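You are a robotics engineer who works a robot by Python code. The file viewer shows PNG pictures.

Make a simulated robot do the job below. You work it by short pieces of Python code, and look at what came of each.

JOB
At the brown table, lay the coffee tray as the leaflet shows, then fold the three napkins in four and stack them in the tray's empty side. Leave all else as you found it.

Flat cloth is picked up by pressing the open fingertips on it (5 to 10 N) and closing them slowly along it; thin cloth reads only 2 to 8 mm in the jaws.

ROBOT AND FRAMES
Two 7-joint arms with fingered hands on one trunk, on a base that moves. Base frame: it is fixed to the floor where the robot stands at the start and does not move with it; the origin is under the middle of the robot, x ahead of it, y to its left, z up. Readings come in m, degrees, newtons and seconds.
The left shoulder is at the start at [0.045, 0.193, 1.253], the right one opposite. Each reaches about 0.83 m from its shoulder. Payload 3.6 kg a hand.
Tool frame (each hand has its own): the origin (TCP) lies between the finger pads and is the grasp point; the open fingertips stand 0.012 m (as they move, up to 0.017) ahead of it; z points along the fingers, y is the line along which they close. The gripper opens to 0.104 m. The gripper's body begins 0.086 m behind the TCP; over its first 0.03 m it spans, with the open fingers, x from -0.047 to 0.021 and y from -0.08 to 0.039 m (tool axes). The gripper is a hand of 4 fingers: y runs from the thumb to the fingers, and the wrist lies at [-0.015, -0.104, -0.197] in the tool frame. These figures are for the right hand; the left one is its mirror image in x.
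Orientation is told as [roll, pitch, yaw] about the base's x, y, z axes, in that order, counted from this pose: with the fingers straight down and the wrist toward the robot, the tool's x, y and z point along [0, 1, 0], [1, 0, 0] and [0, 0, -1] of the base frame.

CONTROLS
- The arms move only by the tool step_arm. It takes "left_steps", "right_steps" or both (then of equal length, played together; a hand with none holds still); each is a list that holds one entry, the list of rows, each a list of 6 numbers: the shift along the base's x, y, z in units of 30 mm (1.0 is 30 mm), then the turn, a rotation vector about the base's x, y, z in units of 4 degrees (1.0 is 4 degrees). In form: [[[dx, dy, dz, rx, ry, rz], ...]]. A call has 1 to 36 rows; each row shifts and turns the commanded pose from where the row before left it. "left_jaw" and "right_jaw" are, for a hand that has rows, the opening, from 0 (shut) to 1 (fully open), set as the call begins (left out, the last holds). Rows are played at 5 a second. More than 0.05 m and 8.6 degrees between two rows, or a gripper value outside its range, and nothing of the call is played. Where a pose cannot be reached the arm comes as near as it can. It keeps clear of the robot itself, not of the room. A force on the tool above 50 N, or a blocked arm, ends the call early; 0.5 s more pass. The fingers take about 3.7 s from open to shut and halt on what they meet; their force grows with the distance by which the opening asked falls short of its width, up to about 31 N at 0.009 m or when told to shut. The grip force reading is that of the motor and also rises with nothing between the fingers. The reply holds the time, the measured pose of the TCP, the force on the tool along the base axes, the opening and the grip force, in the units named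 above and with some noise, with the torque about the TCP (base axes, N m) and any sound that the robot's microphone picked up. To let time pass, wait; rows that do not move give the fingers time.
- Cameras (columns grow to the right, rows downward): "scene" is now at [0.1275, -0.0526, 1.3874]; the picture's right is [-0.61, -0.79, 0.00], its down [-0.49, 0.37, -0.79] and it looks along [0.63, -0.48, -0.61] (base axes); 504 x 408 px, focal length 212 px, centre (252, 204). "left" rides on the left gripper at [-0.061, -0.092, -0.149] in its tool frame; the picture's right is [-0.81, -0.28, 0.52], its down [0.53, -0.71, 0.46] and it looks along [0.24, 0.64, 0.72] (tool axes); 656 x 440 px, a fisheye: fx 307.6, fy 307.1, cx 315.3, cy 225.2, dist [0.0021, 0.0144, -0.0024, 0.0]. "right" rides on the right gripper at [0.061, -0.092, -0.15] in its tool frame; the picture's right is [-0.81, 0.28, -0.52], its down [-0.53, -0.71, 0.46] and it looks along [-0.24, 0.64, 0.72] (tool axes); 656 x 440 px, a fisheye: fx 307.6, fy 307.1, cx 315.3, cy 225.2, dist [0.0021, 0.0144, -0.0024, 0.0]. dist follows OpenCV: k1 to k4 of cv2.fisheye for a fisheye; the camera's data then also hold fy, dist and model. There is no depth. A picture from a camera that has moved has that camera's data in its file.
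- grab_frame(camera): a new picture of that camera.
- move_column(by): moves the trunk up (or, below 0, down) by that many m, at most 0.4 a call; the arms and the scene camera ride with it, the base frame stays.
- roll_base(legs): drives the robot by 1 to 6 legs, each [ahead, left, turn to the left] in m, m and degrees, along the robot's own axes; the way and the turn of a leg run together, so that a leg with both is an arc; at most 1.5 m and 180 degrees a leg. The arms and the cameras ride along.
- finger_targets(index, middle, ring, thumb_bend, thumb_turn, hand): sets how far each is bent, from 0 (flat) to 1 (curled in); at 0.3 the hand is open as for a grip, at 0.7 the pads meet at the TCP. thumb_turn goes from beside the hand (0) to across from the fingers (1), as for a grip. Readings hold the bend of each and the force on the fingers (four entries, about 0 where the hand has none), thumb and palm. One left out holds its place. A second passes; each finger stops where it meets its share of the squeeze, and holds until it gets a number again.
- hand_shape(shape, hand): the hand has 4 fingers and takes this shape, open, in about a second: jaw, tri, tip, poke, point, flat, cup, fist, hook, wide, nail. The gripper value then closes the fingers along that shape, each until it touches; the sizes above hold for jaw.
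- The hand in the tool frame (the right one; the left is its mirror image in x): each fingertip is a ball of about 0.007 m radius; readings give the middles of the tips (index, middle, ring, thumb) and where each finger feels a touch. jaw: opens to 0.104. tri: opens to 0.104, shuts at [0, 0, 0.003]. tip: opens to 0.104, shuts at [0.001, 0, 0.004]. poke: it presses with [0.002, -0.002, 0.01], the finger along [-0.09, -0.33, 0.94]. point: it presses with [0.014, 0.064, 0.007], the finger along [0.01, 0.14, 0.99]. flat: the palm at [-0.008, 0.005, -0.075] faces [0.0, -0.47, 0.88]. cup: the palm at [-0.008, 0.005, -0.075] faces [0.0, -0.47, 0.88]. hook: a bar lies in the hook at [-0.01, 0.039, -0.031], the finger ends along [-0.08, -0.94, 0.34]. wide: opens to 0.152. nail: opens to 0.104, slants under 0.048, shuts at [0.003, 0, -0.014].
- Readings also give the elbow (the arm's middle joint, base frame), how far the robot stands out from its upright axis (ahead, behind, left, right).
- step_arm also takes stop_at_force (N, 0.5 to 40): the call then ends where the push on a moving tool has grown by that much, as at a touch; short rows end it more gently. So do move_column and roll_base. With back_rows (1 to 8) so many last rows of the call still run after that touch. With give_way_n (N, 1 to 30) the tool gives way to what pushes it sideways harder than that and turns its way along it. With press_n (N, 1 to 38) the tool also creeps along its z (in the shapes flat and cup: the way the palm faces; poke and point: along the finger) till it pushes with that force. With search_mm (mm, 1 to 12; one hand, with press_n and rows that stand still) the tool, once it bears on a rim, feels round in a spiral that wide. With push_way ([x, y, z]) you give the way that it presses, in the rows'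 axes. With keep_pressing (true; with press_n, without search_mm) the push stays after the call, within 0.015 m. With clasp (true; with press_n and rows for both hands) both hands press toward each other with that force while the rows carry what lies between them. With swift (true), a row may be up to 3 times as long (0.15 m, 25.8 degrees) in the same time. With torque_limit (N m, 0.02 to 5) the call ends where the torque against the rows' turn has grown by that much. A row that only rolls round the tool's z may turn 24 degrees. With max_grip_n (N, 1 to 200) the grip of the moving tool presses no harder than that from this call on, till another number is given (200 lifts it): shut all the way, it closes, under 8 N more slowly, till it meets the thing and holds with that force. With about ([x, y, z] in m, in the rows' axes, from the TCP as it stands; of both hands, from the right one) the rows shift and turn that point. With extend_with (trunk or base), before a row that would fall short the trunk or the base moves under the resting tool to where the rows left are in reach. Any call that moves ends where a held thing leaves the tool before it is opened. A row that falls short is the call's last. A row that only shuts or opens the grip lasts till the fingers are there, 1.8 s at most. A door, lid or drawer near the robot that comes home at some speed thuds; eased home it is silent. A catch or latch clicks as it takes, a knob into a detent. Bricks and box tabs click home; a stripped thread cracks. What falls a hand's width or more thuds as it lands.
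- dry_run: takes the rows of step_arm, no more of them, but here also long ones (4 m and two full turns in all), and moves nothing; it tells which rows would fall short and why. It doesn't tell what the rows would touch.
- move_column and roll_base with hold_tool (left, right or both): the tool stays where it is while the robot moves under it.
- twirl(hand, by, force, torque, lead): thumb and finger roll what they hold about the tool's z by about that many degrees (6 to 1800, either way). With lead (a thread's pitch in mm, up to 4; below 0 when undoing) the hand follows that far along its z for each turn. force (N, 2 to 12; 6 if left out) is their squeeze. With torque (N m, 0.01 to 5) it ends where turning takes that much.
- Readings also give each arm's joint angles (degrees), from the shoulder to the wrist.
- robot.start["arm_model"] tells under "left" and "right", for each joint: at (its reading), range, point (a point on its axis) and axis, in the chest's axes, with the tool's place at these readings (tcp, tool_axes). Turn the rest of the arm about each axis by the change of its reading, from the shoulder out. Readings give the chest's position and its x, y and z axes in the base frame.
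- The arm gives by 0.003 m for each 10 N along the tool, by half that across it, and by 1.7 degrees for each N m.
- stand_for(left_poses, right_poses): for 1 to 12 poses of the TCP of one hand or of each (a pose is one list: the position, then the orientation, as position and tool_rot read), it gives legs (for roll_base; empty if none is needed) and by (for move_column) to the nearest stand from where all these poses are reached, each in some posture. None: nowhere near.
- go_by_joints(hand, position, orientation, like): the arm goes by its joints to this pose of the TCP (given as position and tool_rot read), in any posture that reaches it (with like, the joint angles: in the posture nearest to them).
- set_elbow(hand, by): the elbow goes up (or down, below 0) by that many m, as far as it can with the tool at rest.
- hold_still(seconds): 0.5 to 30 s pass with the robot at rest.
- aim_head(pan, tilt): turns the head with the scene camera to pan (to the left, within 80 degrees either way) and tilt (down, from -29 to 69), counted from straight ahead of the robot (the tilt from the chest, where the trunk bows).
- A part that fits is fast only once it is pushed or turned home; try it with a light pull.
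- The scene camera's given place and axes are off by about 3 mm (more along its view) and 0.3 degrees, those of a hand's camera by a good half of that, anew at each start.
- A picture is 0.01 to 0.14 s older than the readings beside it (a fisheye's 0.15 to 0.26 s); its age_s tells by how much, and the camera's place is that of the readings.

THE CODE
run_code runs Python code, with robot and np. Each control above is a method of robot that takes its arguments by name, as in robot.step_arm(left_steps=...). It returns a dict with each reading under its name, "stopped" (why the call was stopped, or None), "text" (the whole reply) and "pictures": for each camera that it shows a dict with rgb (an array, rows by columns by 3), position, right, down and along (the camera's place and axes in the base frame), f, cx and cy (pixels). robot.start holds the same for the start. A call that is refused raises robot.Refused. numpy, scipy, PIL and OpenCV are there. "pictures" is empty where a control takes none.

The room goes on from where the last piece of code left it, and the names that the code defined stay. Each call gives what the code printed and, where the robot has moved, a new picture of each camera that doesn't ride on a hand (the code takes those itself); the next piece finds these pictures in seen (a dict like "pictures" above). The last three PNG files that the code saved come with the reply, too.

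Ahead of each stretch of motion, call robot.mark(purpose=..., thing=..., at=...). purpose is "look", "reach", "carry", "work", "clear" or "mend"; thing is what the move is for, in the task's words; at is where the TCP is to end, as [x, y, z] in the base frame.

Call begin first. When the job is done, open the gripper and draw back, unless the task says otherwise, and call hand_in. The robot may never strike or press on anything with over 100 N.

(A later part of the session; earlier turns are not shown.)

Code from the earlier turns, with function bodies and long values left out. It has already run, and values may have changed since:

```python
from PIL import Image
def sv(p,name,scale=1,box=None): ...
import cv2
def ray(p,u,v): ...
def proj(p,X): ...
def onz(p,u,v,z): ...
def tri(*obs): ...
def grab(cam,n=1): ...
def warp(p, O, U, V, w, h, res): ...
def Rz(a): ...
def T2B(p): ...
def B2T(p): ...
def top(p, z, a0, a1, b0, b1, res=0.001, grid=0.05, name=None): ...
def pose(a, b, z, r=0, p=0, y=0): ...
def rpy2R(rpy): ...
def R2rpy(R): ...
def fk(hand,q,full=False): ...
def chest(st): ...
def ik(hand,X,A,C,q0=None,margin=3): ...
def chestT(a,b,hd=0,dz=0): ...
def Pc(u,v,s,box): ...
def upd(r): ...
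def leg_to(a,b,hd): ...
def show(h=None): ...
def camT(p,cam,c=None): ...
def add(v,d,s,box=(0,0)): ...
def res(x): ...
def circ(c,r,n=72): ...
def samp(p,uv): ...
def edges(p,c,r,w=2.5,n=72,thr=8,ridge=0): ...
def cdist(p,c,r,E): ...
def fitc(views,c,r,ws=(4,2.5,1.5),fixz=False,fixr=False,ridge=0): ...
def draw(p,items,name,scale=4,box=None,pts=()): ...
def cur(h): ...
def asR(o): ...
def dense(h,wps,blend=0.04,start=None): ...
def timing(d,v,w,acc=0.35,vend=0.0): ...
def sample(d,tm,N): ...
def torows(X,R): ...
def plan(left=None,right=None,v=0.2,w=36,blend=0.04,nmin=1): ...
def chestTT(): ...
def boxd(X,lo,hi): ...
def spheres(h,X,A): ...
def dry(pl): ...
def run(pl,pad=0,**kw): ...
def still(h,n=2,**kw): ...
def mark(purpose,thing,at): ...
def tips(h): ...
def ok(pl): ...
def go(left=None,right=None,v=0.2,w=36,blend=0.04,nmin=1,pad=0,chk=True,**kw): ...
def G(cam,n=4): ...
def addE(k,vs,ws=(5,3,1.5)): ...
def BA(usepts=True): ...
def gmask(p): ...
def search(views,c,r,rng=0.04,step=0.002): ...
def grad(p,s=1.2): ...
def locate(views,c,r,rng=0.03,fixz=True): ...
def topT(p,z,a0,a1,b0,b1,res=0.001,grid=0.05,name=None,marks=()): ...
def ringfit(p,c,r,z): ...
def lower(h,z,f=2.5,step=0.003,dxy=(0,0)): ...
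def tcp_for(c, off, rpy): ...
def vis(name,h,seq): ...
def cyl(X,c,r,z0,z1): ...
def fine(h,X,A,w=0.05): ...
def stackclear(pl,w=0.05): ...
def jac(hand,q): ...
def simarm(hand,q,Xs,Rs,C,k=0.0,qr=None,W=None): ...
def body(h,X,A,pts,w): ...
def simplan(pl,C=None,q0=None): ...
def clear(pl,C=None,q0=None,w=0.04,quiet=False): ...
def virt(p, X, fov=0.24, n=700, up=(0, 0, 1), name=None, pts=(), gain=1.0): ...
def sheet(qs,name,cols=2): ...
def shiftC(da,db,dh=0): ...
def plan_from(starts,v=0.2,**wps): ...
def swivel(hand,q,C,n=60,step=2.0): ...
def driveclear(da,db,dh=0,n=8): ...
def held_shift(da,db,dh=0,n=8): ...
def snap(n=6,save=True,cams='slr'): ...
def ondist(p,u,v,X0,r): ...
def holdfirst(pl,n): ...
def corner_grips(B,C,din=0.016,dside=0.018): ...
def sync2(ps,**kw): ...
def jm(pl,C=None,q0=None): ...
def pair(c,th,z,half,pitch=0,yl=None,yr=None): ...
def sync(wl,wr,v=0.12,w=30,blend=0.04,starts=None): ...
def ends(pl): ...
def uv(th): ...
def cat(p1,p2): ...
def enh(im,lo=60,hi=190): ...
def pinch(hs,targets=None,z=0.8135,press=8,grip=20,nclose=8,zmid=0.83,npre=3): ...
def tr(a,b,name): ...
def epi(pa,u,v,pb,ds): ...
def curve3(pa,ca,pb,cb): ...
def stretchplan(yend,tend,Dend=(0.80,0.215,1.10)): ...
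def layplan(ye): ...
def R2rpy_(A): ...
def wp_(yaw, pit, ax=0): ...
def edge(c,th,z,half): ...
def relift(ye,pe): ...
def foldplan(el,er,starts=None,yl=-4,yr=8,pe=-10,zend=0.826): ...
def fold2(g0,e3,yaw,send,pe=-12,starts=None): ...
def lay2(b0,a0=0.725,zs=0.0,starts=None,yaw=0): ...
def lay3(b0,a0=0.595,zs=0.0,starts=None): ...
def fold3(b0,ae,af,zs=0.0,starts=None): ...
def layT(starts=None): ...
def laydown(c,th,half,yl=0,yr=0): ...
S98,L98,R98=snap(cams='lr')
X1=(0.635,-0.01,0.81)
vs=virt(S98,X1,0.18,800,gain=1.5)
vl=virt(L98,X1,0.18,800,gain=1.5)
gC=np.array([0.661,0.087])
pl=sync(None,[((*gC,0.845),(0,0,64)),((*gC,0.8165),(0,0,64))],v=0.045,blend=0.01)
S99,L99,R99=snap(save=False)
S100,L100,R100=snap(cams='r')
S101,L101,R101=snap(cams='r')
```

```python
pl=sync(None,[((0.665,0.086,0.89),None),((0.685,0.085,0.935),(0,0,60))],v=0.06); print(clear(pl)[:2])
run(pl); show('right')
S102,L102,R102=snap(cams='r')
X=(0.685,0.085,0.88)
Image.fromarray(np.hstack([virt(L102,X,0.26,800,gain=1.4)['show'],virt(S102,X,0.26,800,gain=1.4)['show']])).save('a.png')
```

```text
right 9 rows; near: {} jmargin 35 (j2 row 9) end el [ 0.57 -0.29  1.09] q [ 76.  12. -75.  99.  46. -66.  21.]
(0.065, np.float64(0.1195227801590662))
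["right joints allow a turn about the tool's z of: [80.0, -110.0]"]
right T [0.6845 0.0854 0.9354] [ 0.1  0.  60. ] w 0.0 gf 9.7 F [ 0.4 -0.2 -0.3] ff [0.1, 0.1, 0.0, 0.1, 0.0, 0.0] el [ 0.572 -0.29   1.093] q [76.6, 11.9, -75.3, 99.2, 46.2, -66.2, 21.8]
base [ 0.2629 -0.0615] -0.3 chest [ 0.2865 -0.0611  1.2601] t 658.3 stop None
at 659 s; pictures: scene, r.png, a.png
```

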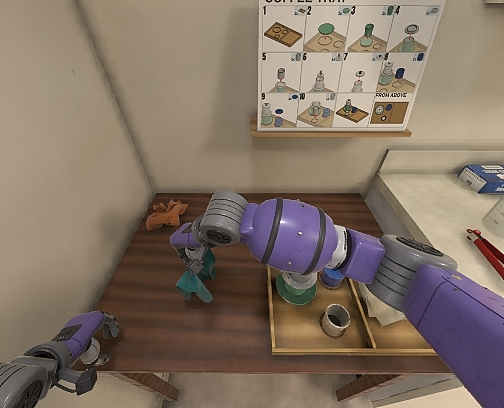

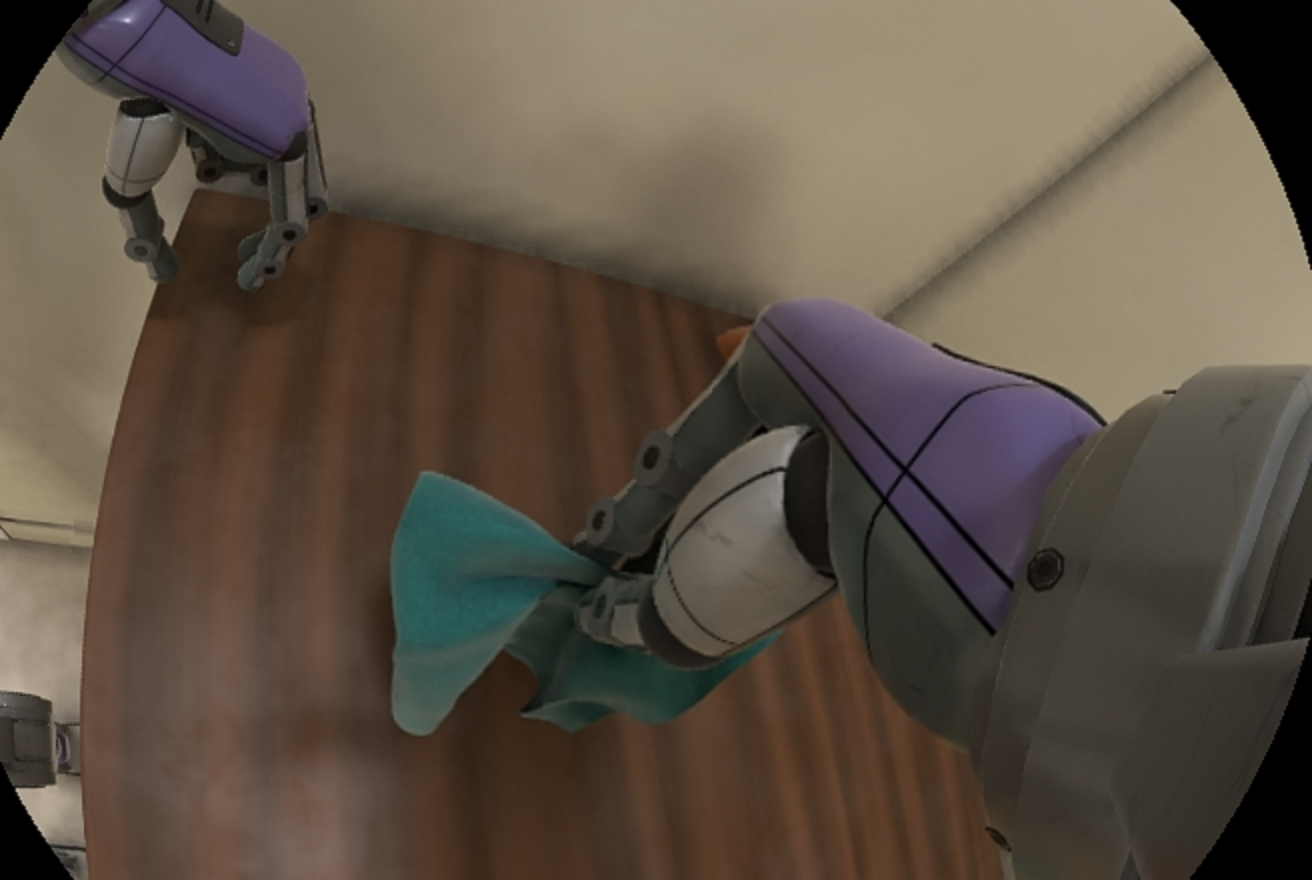

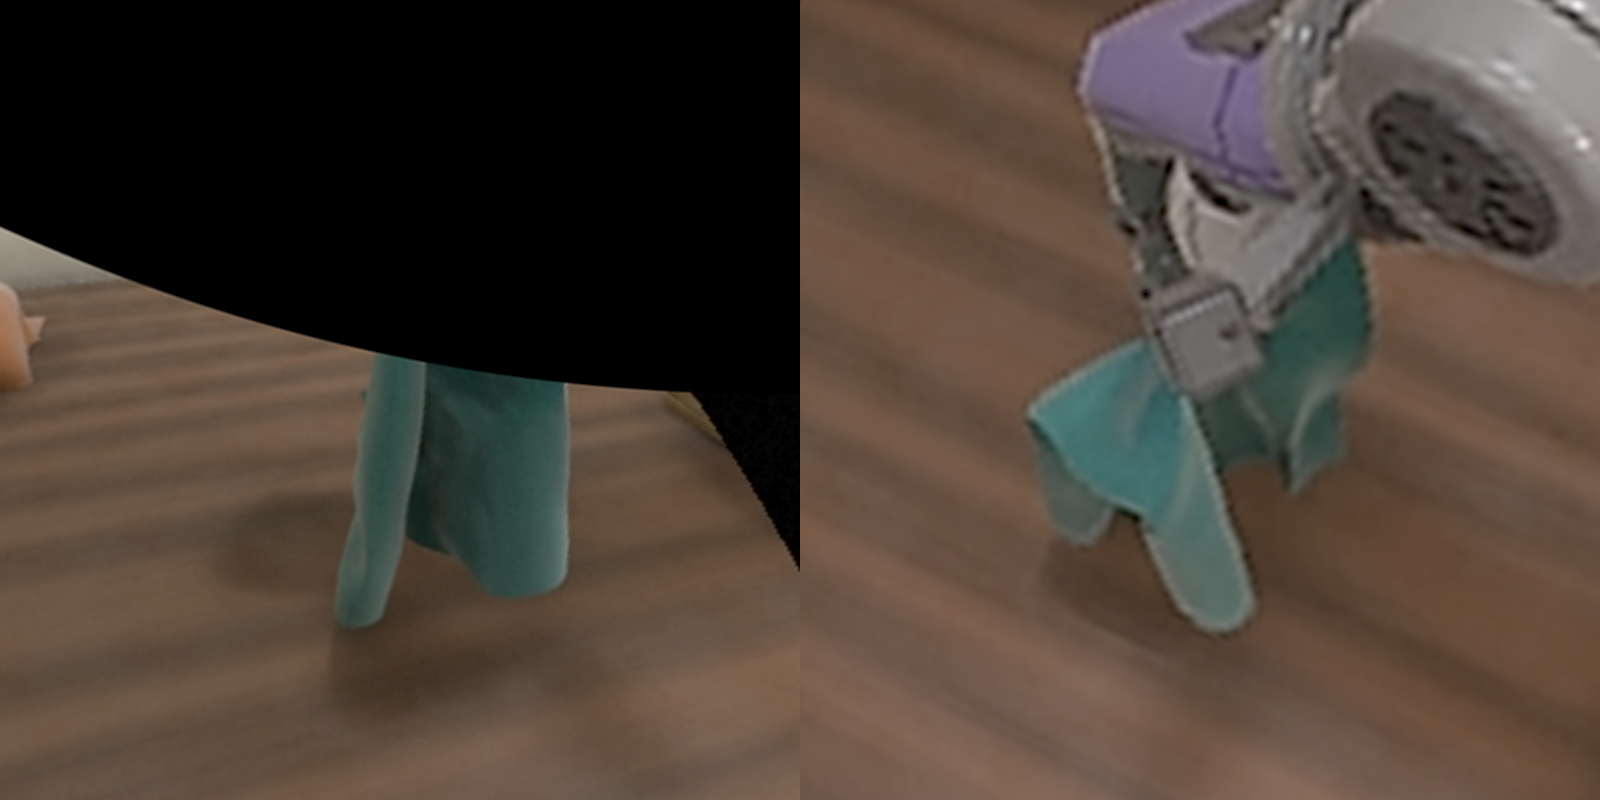

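```python
bT=-0.421
car=[((0.83,-0.03,0.99),(0,0,35)),((0.855,-0.25,0.995),(0,0,10)),((0.79,-0.405,0.985),(0,0,0)),((0.70,bT,0.972),(0,0,0)),((0.60,bT,0.962),(0,0,0))]
pl=sync(None,car,v=0.12,w=30,blend=0.06); w_,ap,q=clear(pl); print(w_,ap,ok(pl))
for pt in (0,10,20):
    p2=sync(None,[((0.612,bT,0.935),(0,pt*0.3,0)),((0.64,bT,0.905),(0,pt*0.6,0)),((0.672,bT,0.873),(0,pt*0.9,0)),((0.695,bT,0.85),(0,pt,0))],v=0.06,starts=ends(pl)); print(pt); clear(p2,q0=q)
```

```text
right 34 rows; near: {} jmargin 8 (j4 row 34) end el [ 0.28 -0.56  1.31] q [ 53. 106. -66. 136.  38. -35.  65.]
0.06 0.1469830143033605 True
0
right 14 rows; near: {} jmargin 8 (j4 row 0) end el [ 0.37 -0.55  1.19] q [ 53.  78. -67. 109.  34. -36.  57.]
10
right 14 rows; near: {'tray': (0.033, 14, 'fing')} jmargin 8 (j4 row 0) end el [ 0.38 -0.55  1.17] q [ 54.  74. -61. 104.  52. -47.  40.]
20
right 14 rows; near: {'tray': (0.023, 14, 'fing')} jmargin 8 (j4 row 0) end el [ 0.4  -0.53  1.15] q [ 57.  68. -57.  97.  62. -60.  29.]
at 659 s; pictures: scene
```

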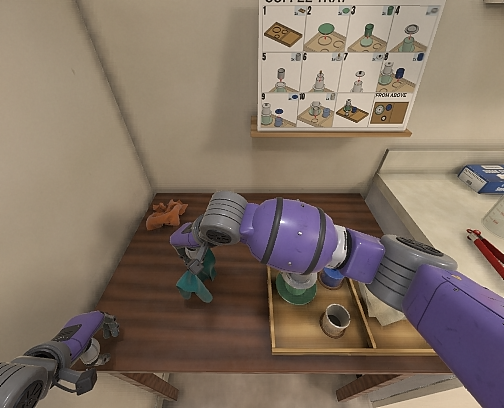

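```python
car=[((0.83,-0.03,0.99),(0,0,35)),((0.855,-0.25,0.995),(0,0,10)),((0.79,-0.405,0.985),(0,0,0)),((0.70,bT,0.972),(0,4,0)),((0.61,bT,0.962),(0,8,0))]
pl=sync(None,car,v=0.12,w=30,blend=0.06); w_,ap,q=clear(pl); print(w_,ap,ok(pl))
mark('carry','teal napkin',(0.695,bT,0.85))
run(pl,pad=3); show('right')
S103,L103,R103=snap(cams='sr')
X=(0.62,bT,0.88)
Image.fromarray(np.hstack([virt(R103,X,0.26,800,gain=1.4)['show'],virt(S103,X,0.3,800,gain=1.4)['show']])).save('a.png')
```

```text
right 34 rows; near: {} jmargin 13 (j4 row 34) end el [ 0.3  -0.57  1.29] q [ 56. 100. -60. 131.  58. -46.  48.]
0.06 0.1469830143033605 True
['left_mean force: [0.28, -0.29, -0.51]', 'right_mean force: [0.3, -0.17, -0.16]', "right joints allow a turn about the tool's z of: [120.0, -210.0]"]
right T [ 0.6107 -0.421   0.9613] [0.1 8.1 0. ] w 0.0 gf 9.7 F [ 0.3  0.  -0.1] ff [0.0, 0.1, 0.1, 0.0, 0.0, 0.0] el [ 0.303 -0.565  1.287] q [52.6, 99.9, -57.1, 130.6, 57.9, -45.3, 48.6]
base [ 0.2629 -0.0615] -0.3 chest [ 0.2863 -0.0611  1.2606] t 666.6 stop None
at 667 s; pictures: scene, s.png, r.png, a.png
```

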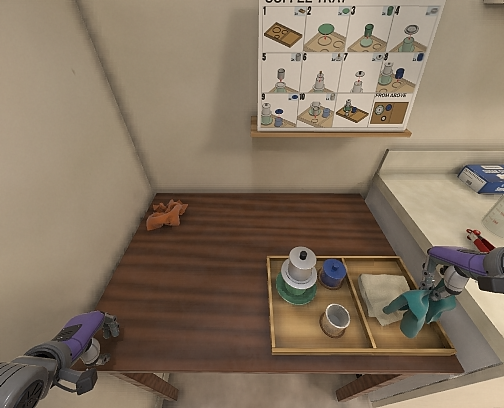

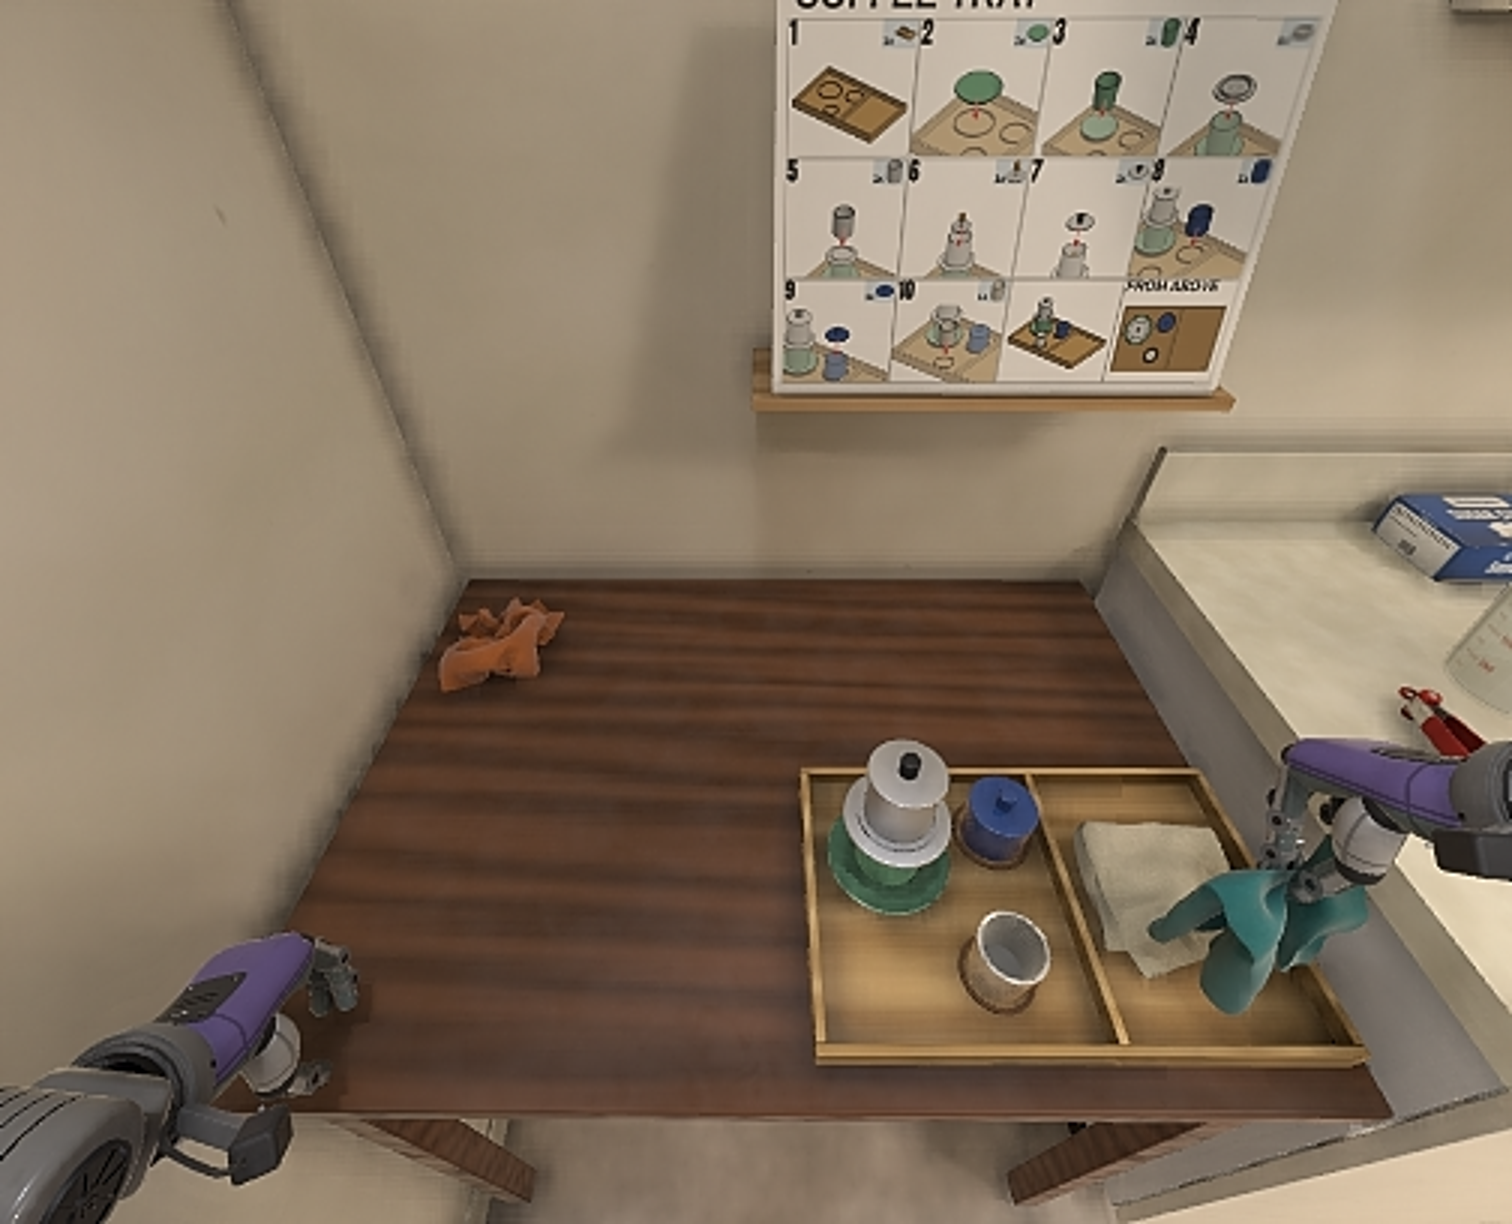

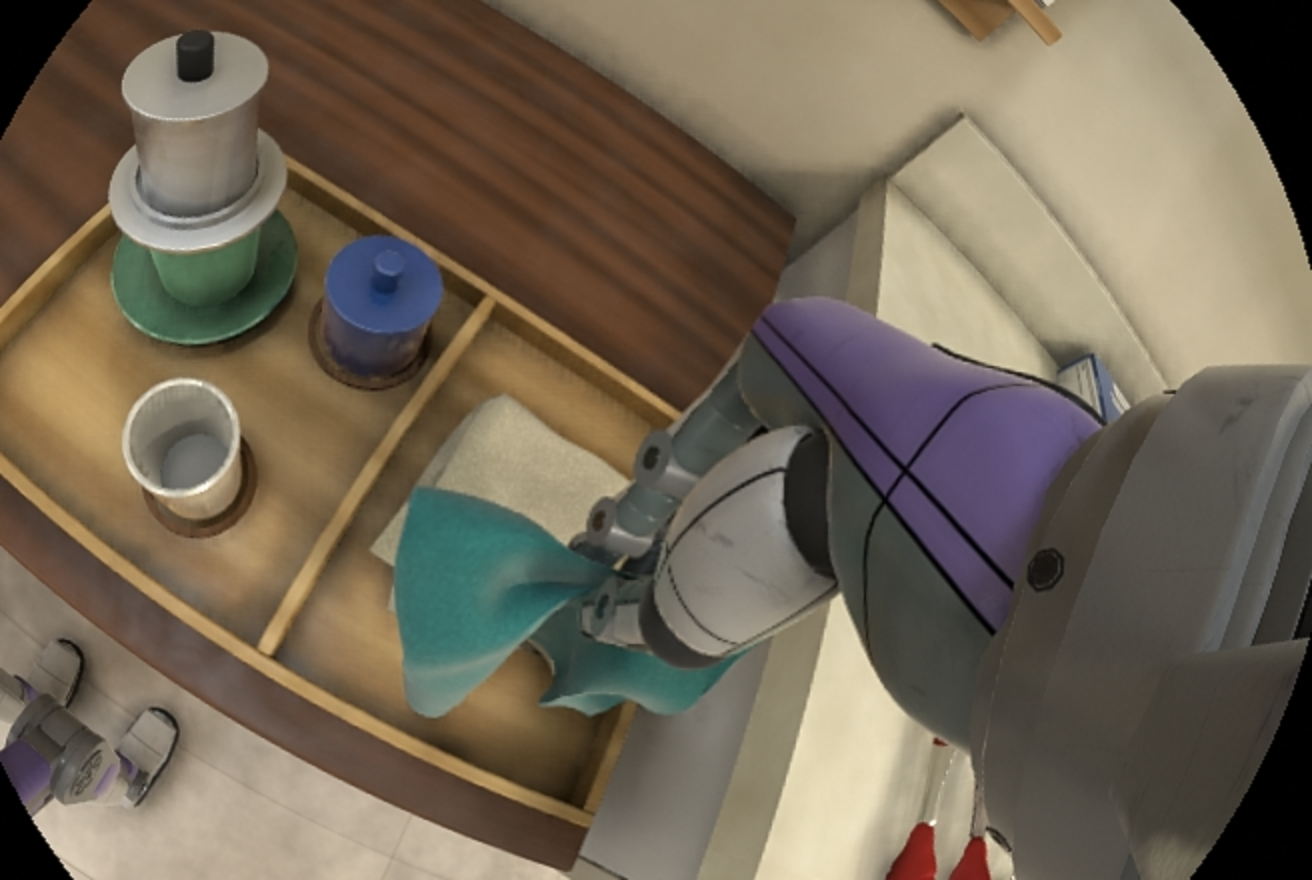

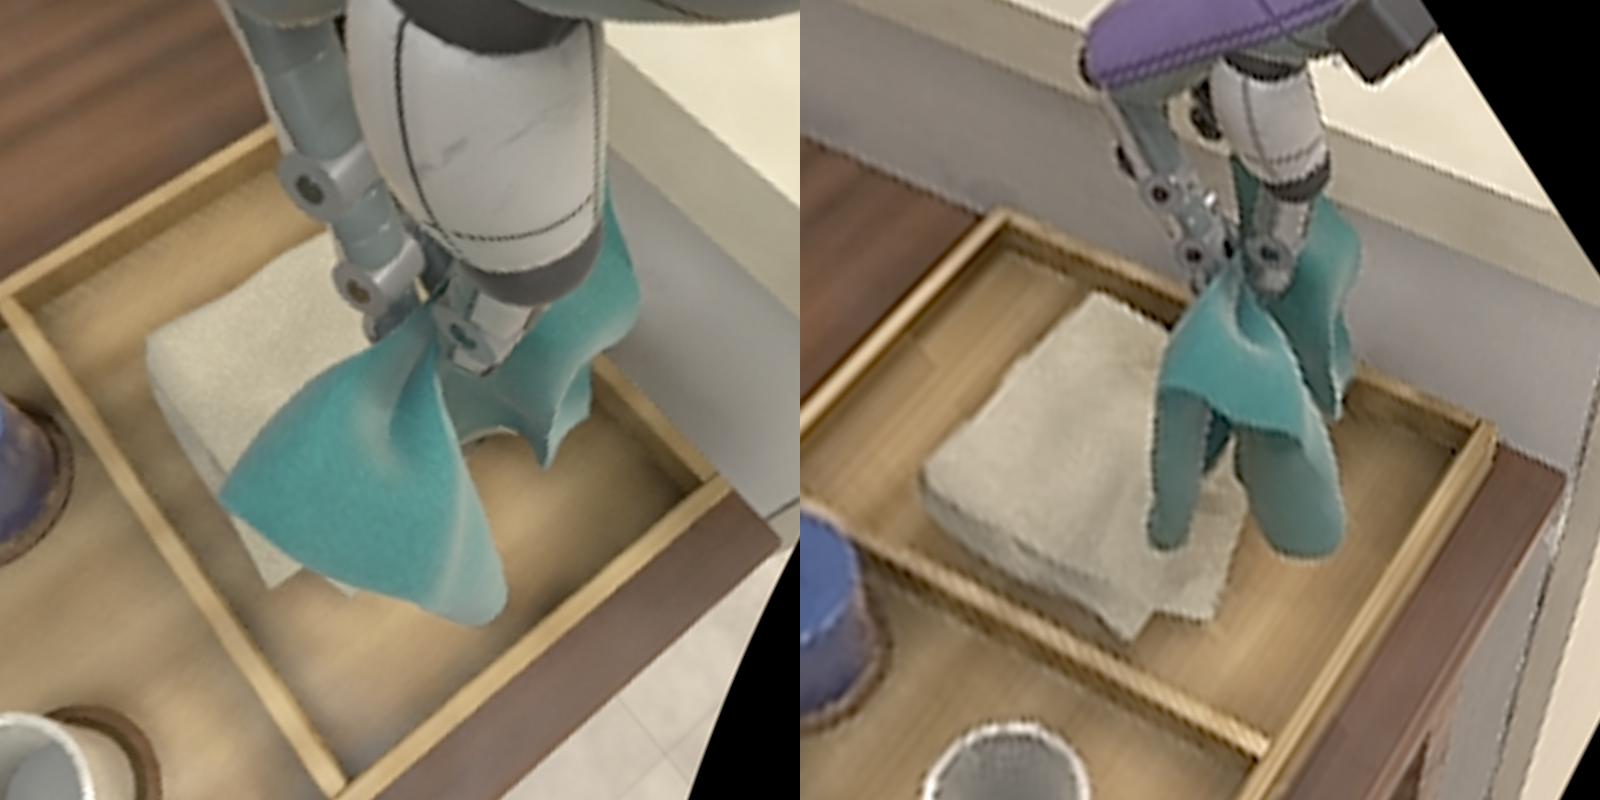

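```python
vR=virt(R103,X,0.26,800); vS=virt(S103,X,0.3,800)
print('ridge left',tri((vR,222,497),(vS,360,385)))
print('thumb closed bottom',tri((vR,482,622),(vS,505,552)))
print('upper corner',tri((vR,547,467),(vS,538,417)))
for z in (0.85,0.86,0.87): print('finger closed bottom',onz(vS,370,548,z),onz(vS,410,470,z))
print('beige',[onz(vS,u,v,z).round(3) for u,v,z in [(300,292,0.822),(122,470,0.825),(330,640,0.812),(415,618,0.815),(445,500,0.815)]])
print('beige corner',tri((vR,148,342),(vS,122,470)),tri((vR,272,588),(vS,330,640)))
```

```text
ridge left (array([ 0.5972, -0.3584,  0.9656]), [0.0006, 0.0006])
thumb closed bottom (array([ 0.5551, -0.3979,  0.8573]), [0.005, 0.005])
upper corner (array([ 0.5745, -0.446 ,  0.8728]), [0.0002, 0.0002])
finger closed bottom [ 0.6053 -0.3755  0.85  ] [ 0.6115 -0.4145  0.85  ]
finger closed bottom [ 0.6015 -0.3696  0.86  ] [ 0.6076 -0.4079  0.86  ]
finger closed bottom [ 0.5976 -0.3637  0.87  ] [ 0.6036 -0.4012  0.87  ]
beige [array([ 0.715, -0.493,  0.822]), array([ 0.72 , -0.371,  0.825]), array([ 0.61 , -0.354,  0.812]), array([ 0.587, -0.377,  0.815]), array([ 0.605, -0.432,  0.815])]
beige corner (array([ 0.7188, -0.3689,  0.8288]), [0.0004, 0.0004]) (array([ 0.61  , -0.3525,  0.8141]), [0.0005, 0.0005])
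at 667 s; pictures: none, as the robot has not moved
```

```python
bT=-0.423
p2=sync(None,[((0.604,bT,0.94),(0,12,0)),((0.618,bT,0.922),(0,15,0)),((0.652,bT,0.893),(0,18,0))],v=0.06,blend=0.02); clear(p2)
run(p2); show('right')
S104,L104,R104=snap(save=False)
X=(0.64,bT,0.85)
vR=virt(R104,X,0.24,800,gain=1.2); vS=virt(S104,X,0.26,800,gain=1.2)
Image.fromarray(np.hstack([vR['show'],vS['show']])).save('a.png')
```

```text
right 9 rows; near: {} jmargin 13 (j4 row 0) end el [ 0.36 -0.56  1.2 ] q [ 53.  80. -55. 112.  63. -58.  36.]
["right joints allow a turn about the tool's z of: [150.0, -180.0]"]
right T [ 0.6523 -0.4235  0.8933] [-0.2 17.8  0. ] w 0.0 gf 9.7 F [ 0.4 -0.  -0.1] ff [0.0, 0.0, 0.1, 0.0, 0.0, 0.0] el [ 0.363 -0.557  1.199] q [52.7, 80.0, -54.8, 111.8, 62.3, -58.4, 36.0]
base [ 0.2629 -0.0615] -0.3 chest [ 0.2864 -0.0611  1.2606] t 668.8 stop None
at 669 s; pictures: scene, a.png
```

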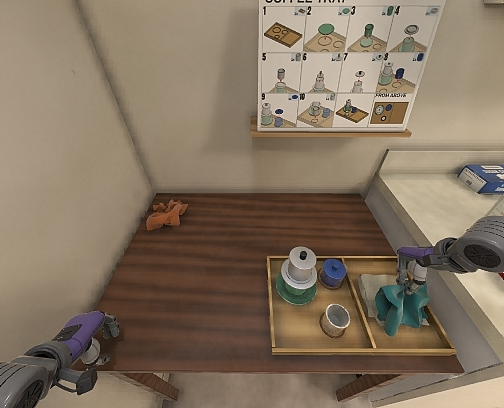

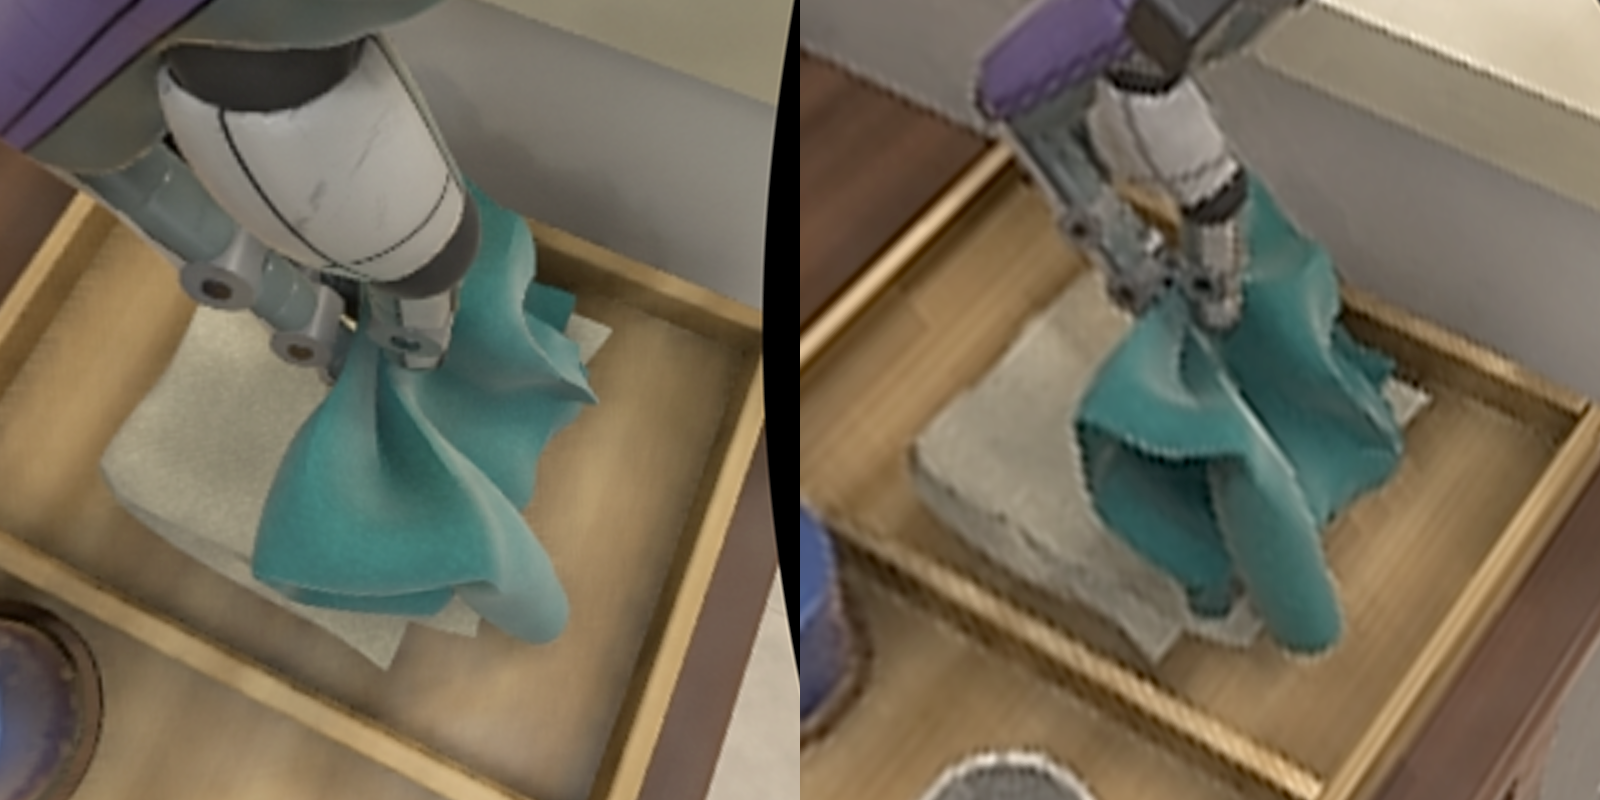

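```python
p2=sync(None,[((0.68,bT,0.869),(0,21,0)),((0.70,bT,0.848),(0,24,0))],v=0.05,blend=0.02); clear(p2)
run(p2); show('right')
S105,L105,R105=snap(save=False)
X=(0.66,bT,0.84)
vR=virt(R105,X,0.24,800,gain=1.2); vS=virt(S105,X,0.26,800,gain=1.2)
Image.fromarray(np.hstack([vR['show'],vS['show']])).save('a.png')
```

```text
right 9 rows; near: {'tray': (0.015, 9, 'fing')} jmargin 32 (j4 row 0) end el [ 0.42 -0.52  1.14] q [ 58.  64. -56.  92.  64. -66.  25.]
["right joints allow a turn about the tool's z of: [140.0, -80.0]"]
right T [ 0.6991 -0.4234  0.8476] [ 0.1 23.7  0.2] w 0.0 gf 10.1 F [0.1 0.2 0.2] ff [0.0, 0.1, 0.0, 0.0, 0.1, 0.0] el [ 0.419 -0.526  1.15 ] q [60.4, 65.3, -59.8, 92.0, 64.8, -63.8, 26.0]
base [ 0.2629 -0.0615] -0.3 chest [ 0.286  -0.0612  1.2611] t 670.9 stop None
at 671 s; pictures: scene, a.png
```

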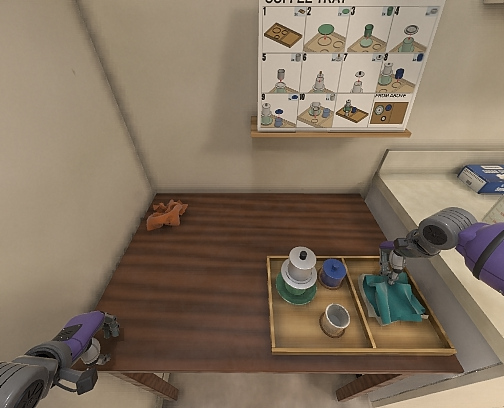

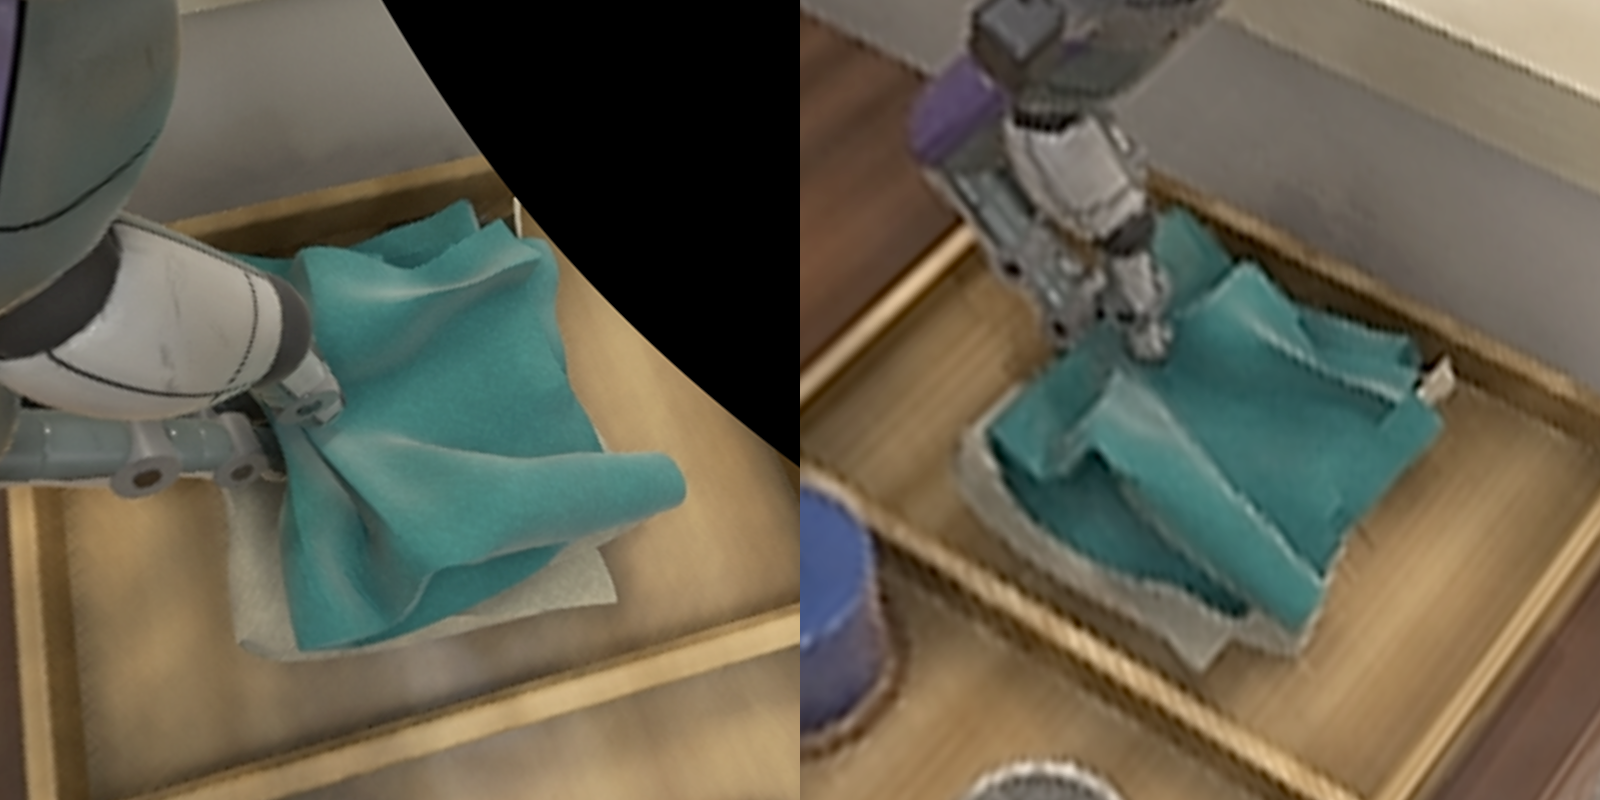

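```python
mark('clear','teal napkin',(0.76,bT,0.93))
still('right',3,right_jaw=0.36)
p2=sync(None,[((0.712,bT,0.856),(0,22,0)),((0.735,bT,0.875),(0,16,0)),((0.76,bT,0.935),(0,8,0))],v=0.07,blend=0.02); clear(p2)
run(p2); show('right')
S106,L106,R106=snap(save=False)
X=(0.66,bT,0.835)
vR=virt(R106,X,0.24,800,gain=1.2); vS=virt(S106,X,0.24,800,gain=1.2)
Image.fromarray(np.hstack([vR['show'],vS['show']])).save('a.png')
a=topT(R106,0.835,0.52,0.79,-0.54,-0.31,res=0.0004);b=topT(S106,0.835,0.52,0.79,-0.54,-0.31,res=0.0004); Image.fromarray(np.hstack([a,b])).save('b.png')
```

```text
['left_mean force: [0.33, -0.24, -0.26]', 'right_mean force: [0.25, 0.06, 0.11]', "right joints allow a turn about the tool's z of: [140.0, -80.0]"] None
right 10 rows; near: {'tray': (0.015, 0, 'fing')} jmargin 45 (j4 row 10) end el [ 0.41 -0.54  1.17] q [ 65.  69. -55.  99.  61. -60.  30.]
["right joints allow a turn about the tool's z of: [160.0, -100.0]"]
right T [ 0.7601 -0.423   0.9351] [ 0.1  7.7 -0.2] w 0.0368 gf 0.1 F [0.1 0.  0. ] ff [0.0, 0.0, 0.0, 0.0, 0.0, 0.0] el [ 0.412 -0.536  1.173] q [63.8, 69.2, -53.5, 99.1, 60.2, -59.8, 30.2]
base [ 0.2629 -0.0615] -0.3 chest [ 0.2862 -0.0612  1.2611] t 674.7 stop None
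at 675 s; pictures: scene, a.png, b.png
```

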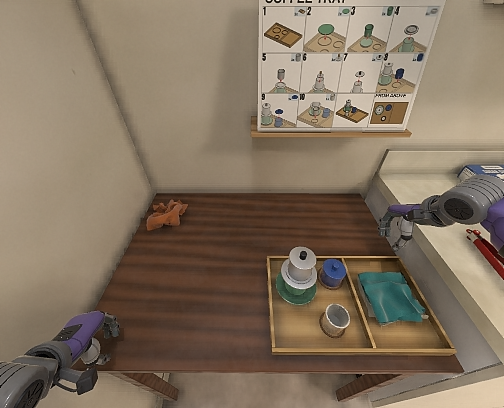

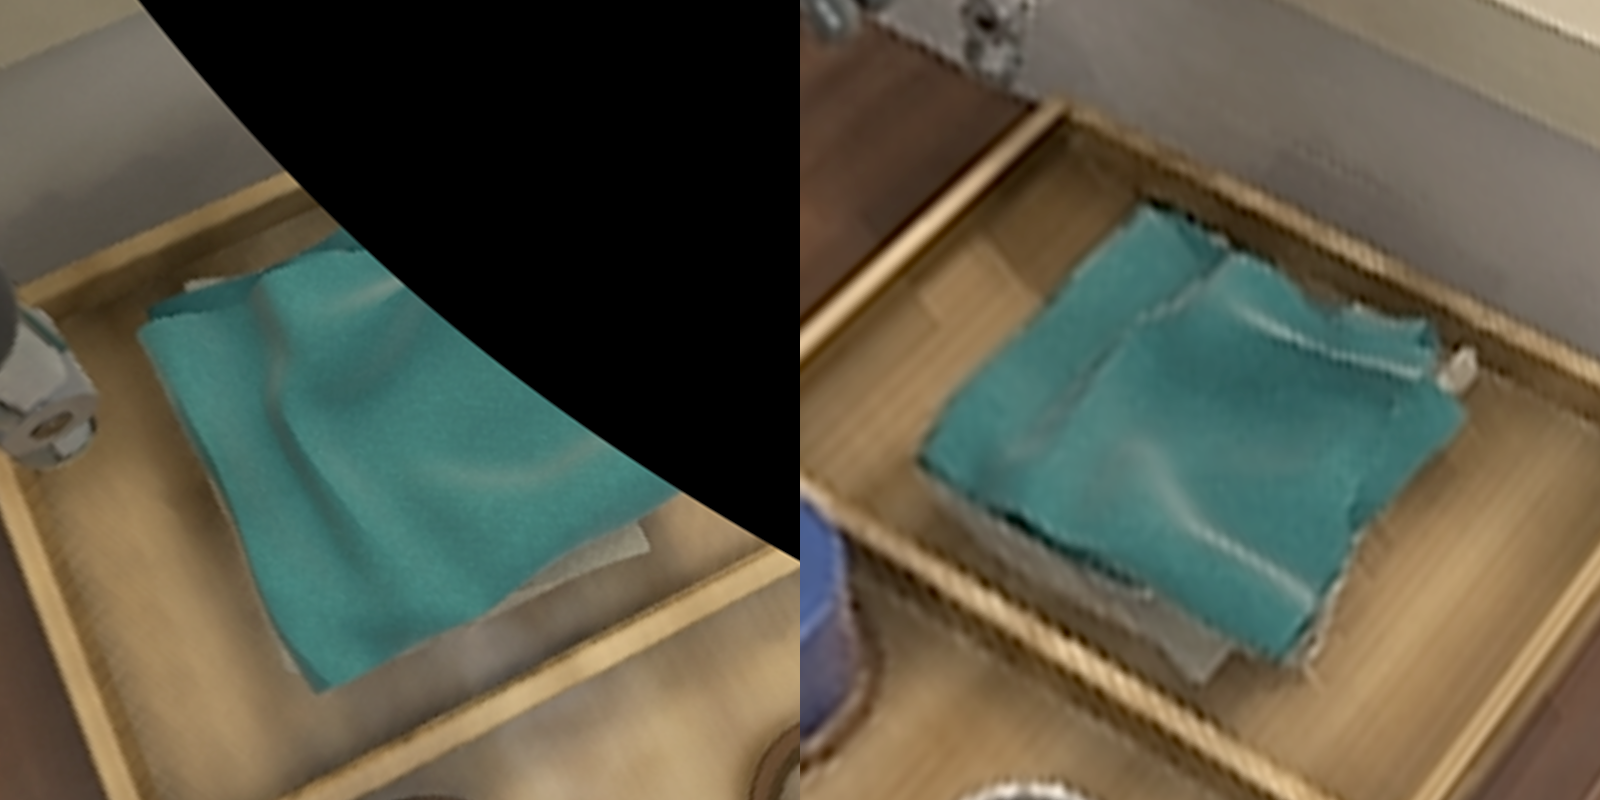

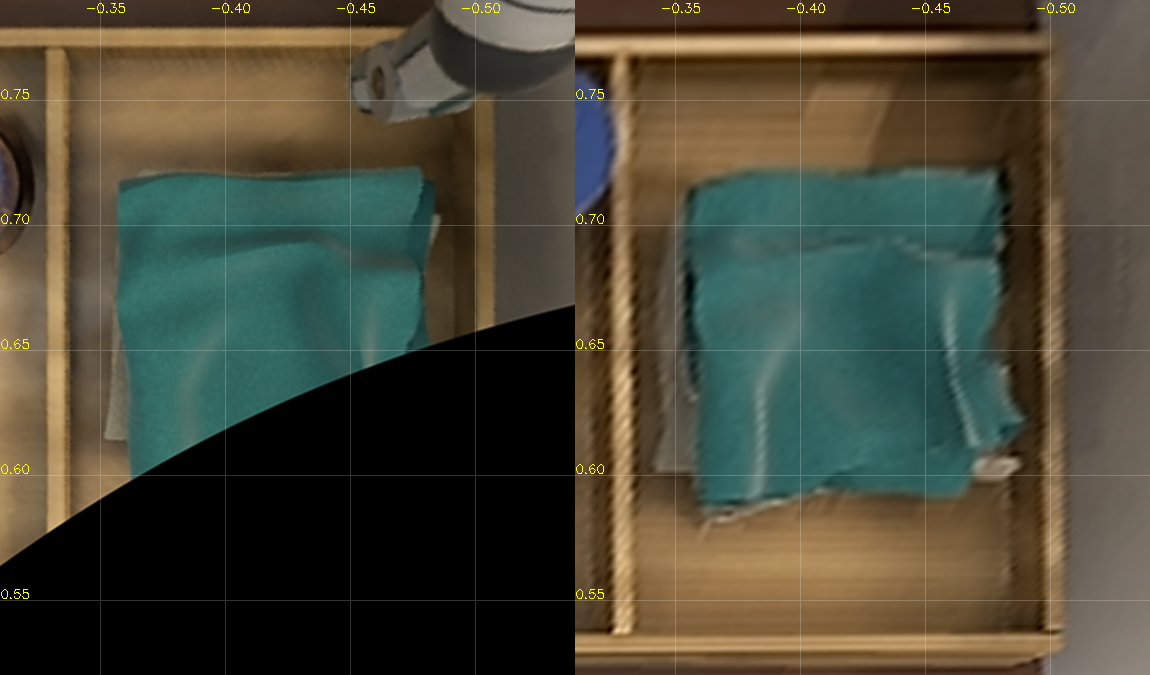

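```python
XO=(1.0,0.27,0.82)
names=['S30','R9','L31','L35','L36','R39','R56','L77','R92','L95','R95','S106']
ims=[]; VO={}
for nm in names:
    p=globals()[nm]; v=virt(p,XO,0.24,500,gain=1.4); VO[nm]=v; im=v['show']; cv2.putText(im,nm+' '+str(np.round(p['position'],2)),(5,20),0,0.6,(255,255,0),2); ims.append(im)
Image.fromarray(np.vstack([np.hstack(ims[0:3]),np.hstack(ims[3:6])])).save('a.png')
Image.fromarray(np.vstack([np.hstack(ims[6:9]),np.hstack(ims[9:12])])).save('b.png')
```

```text
at 675 s; pictures: a.png, b.png
```

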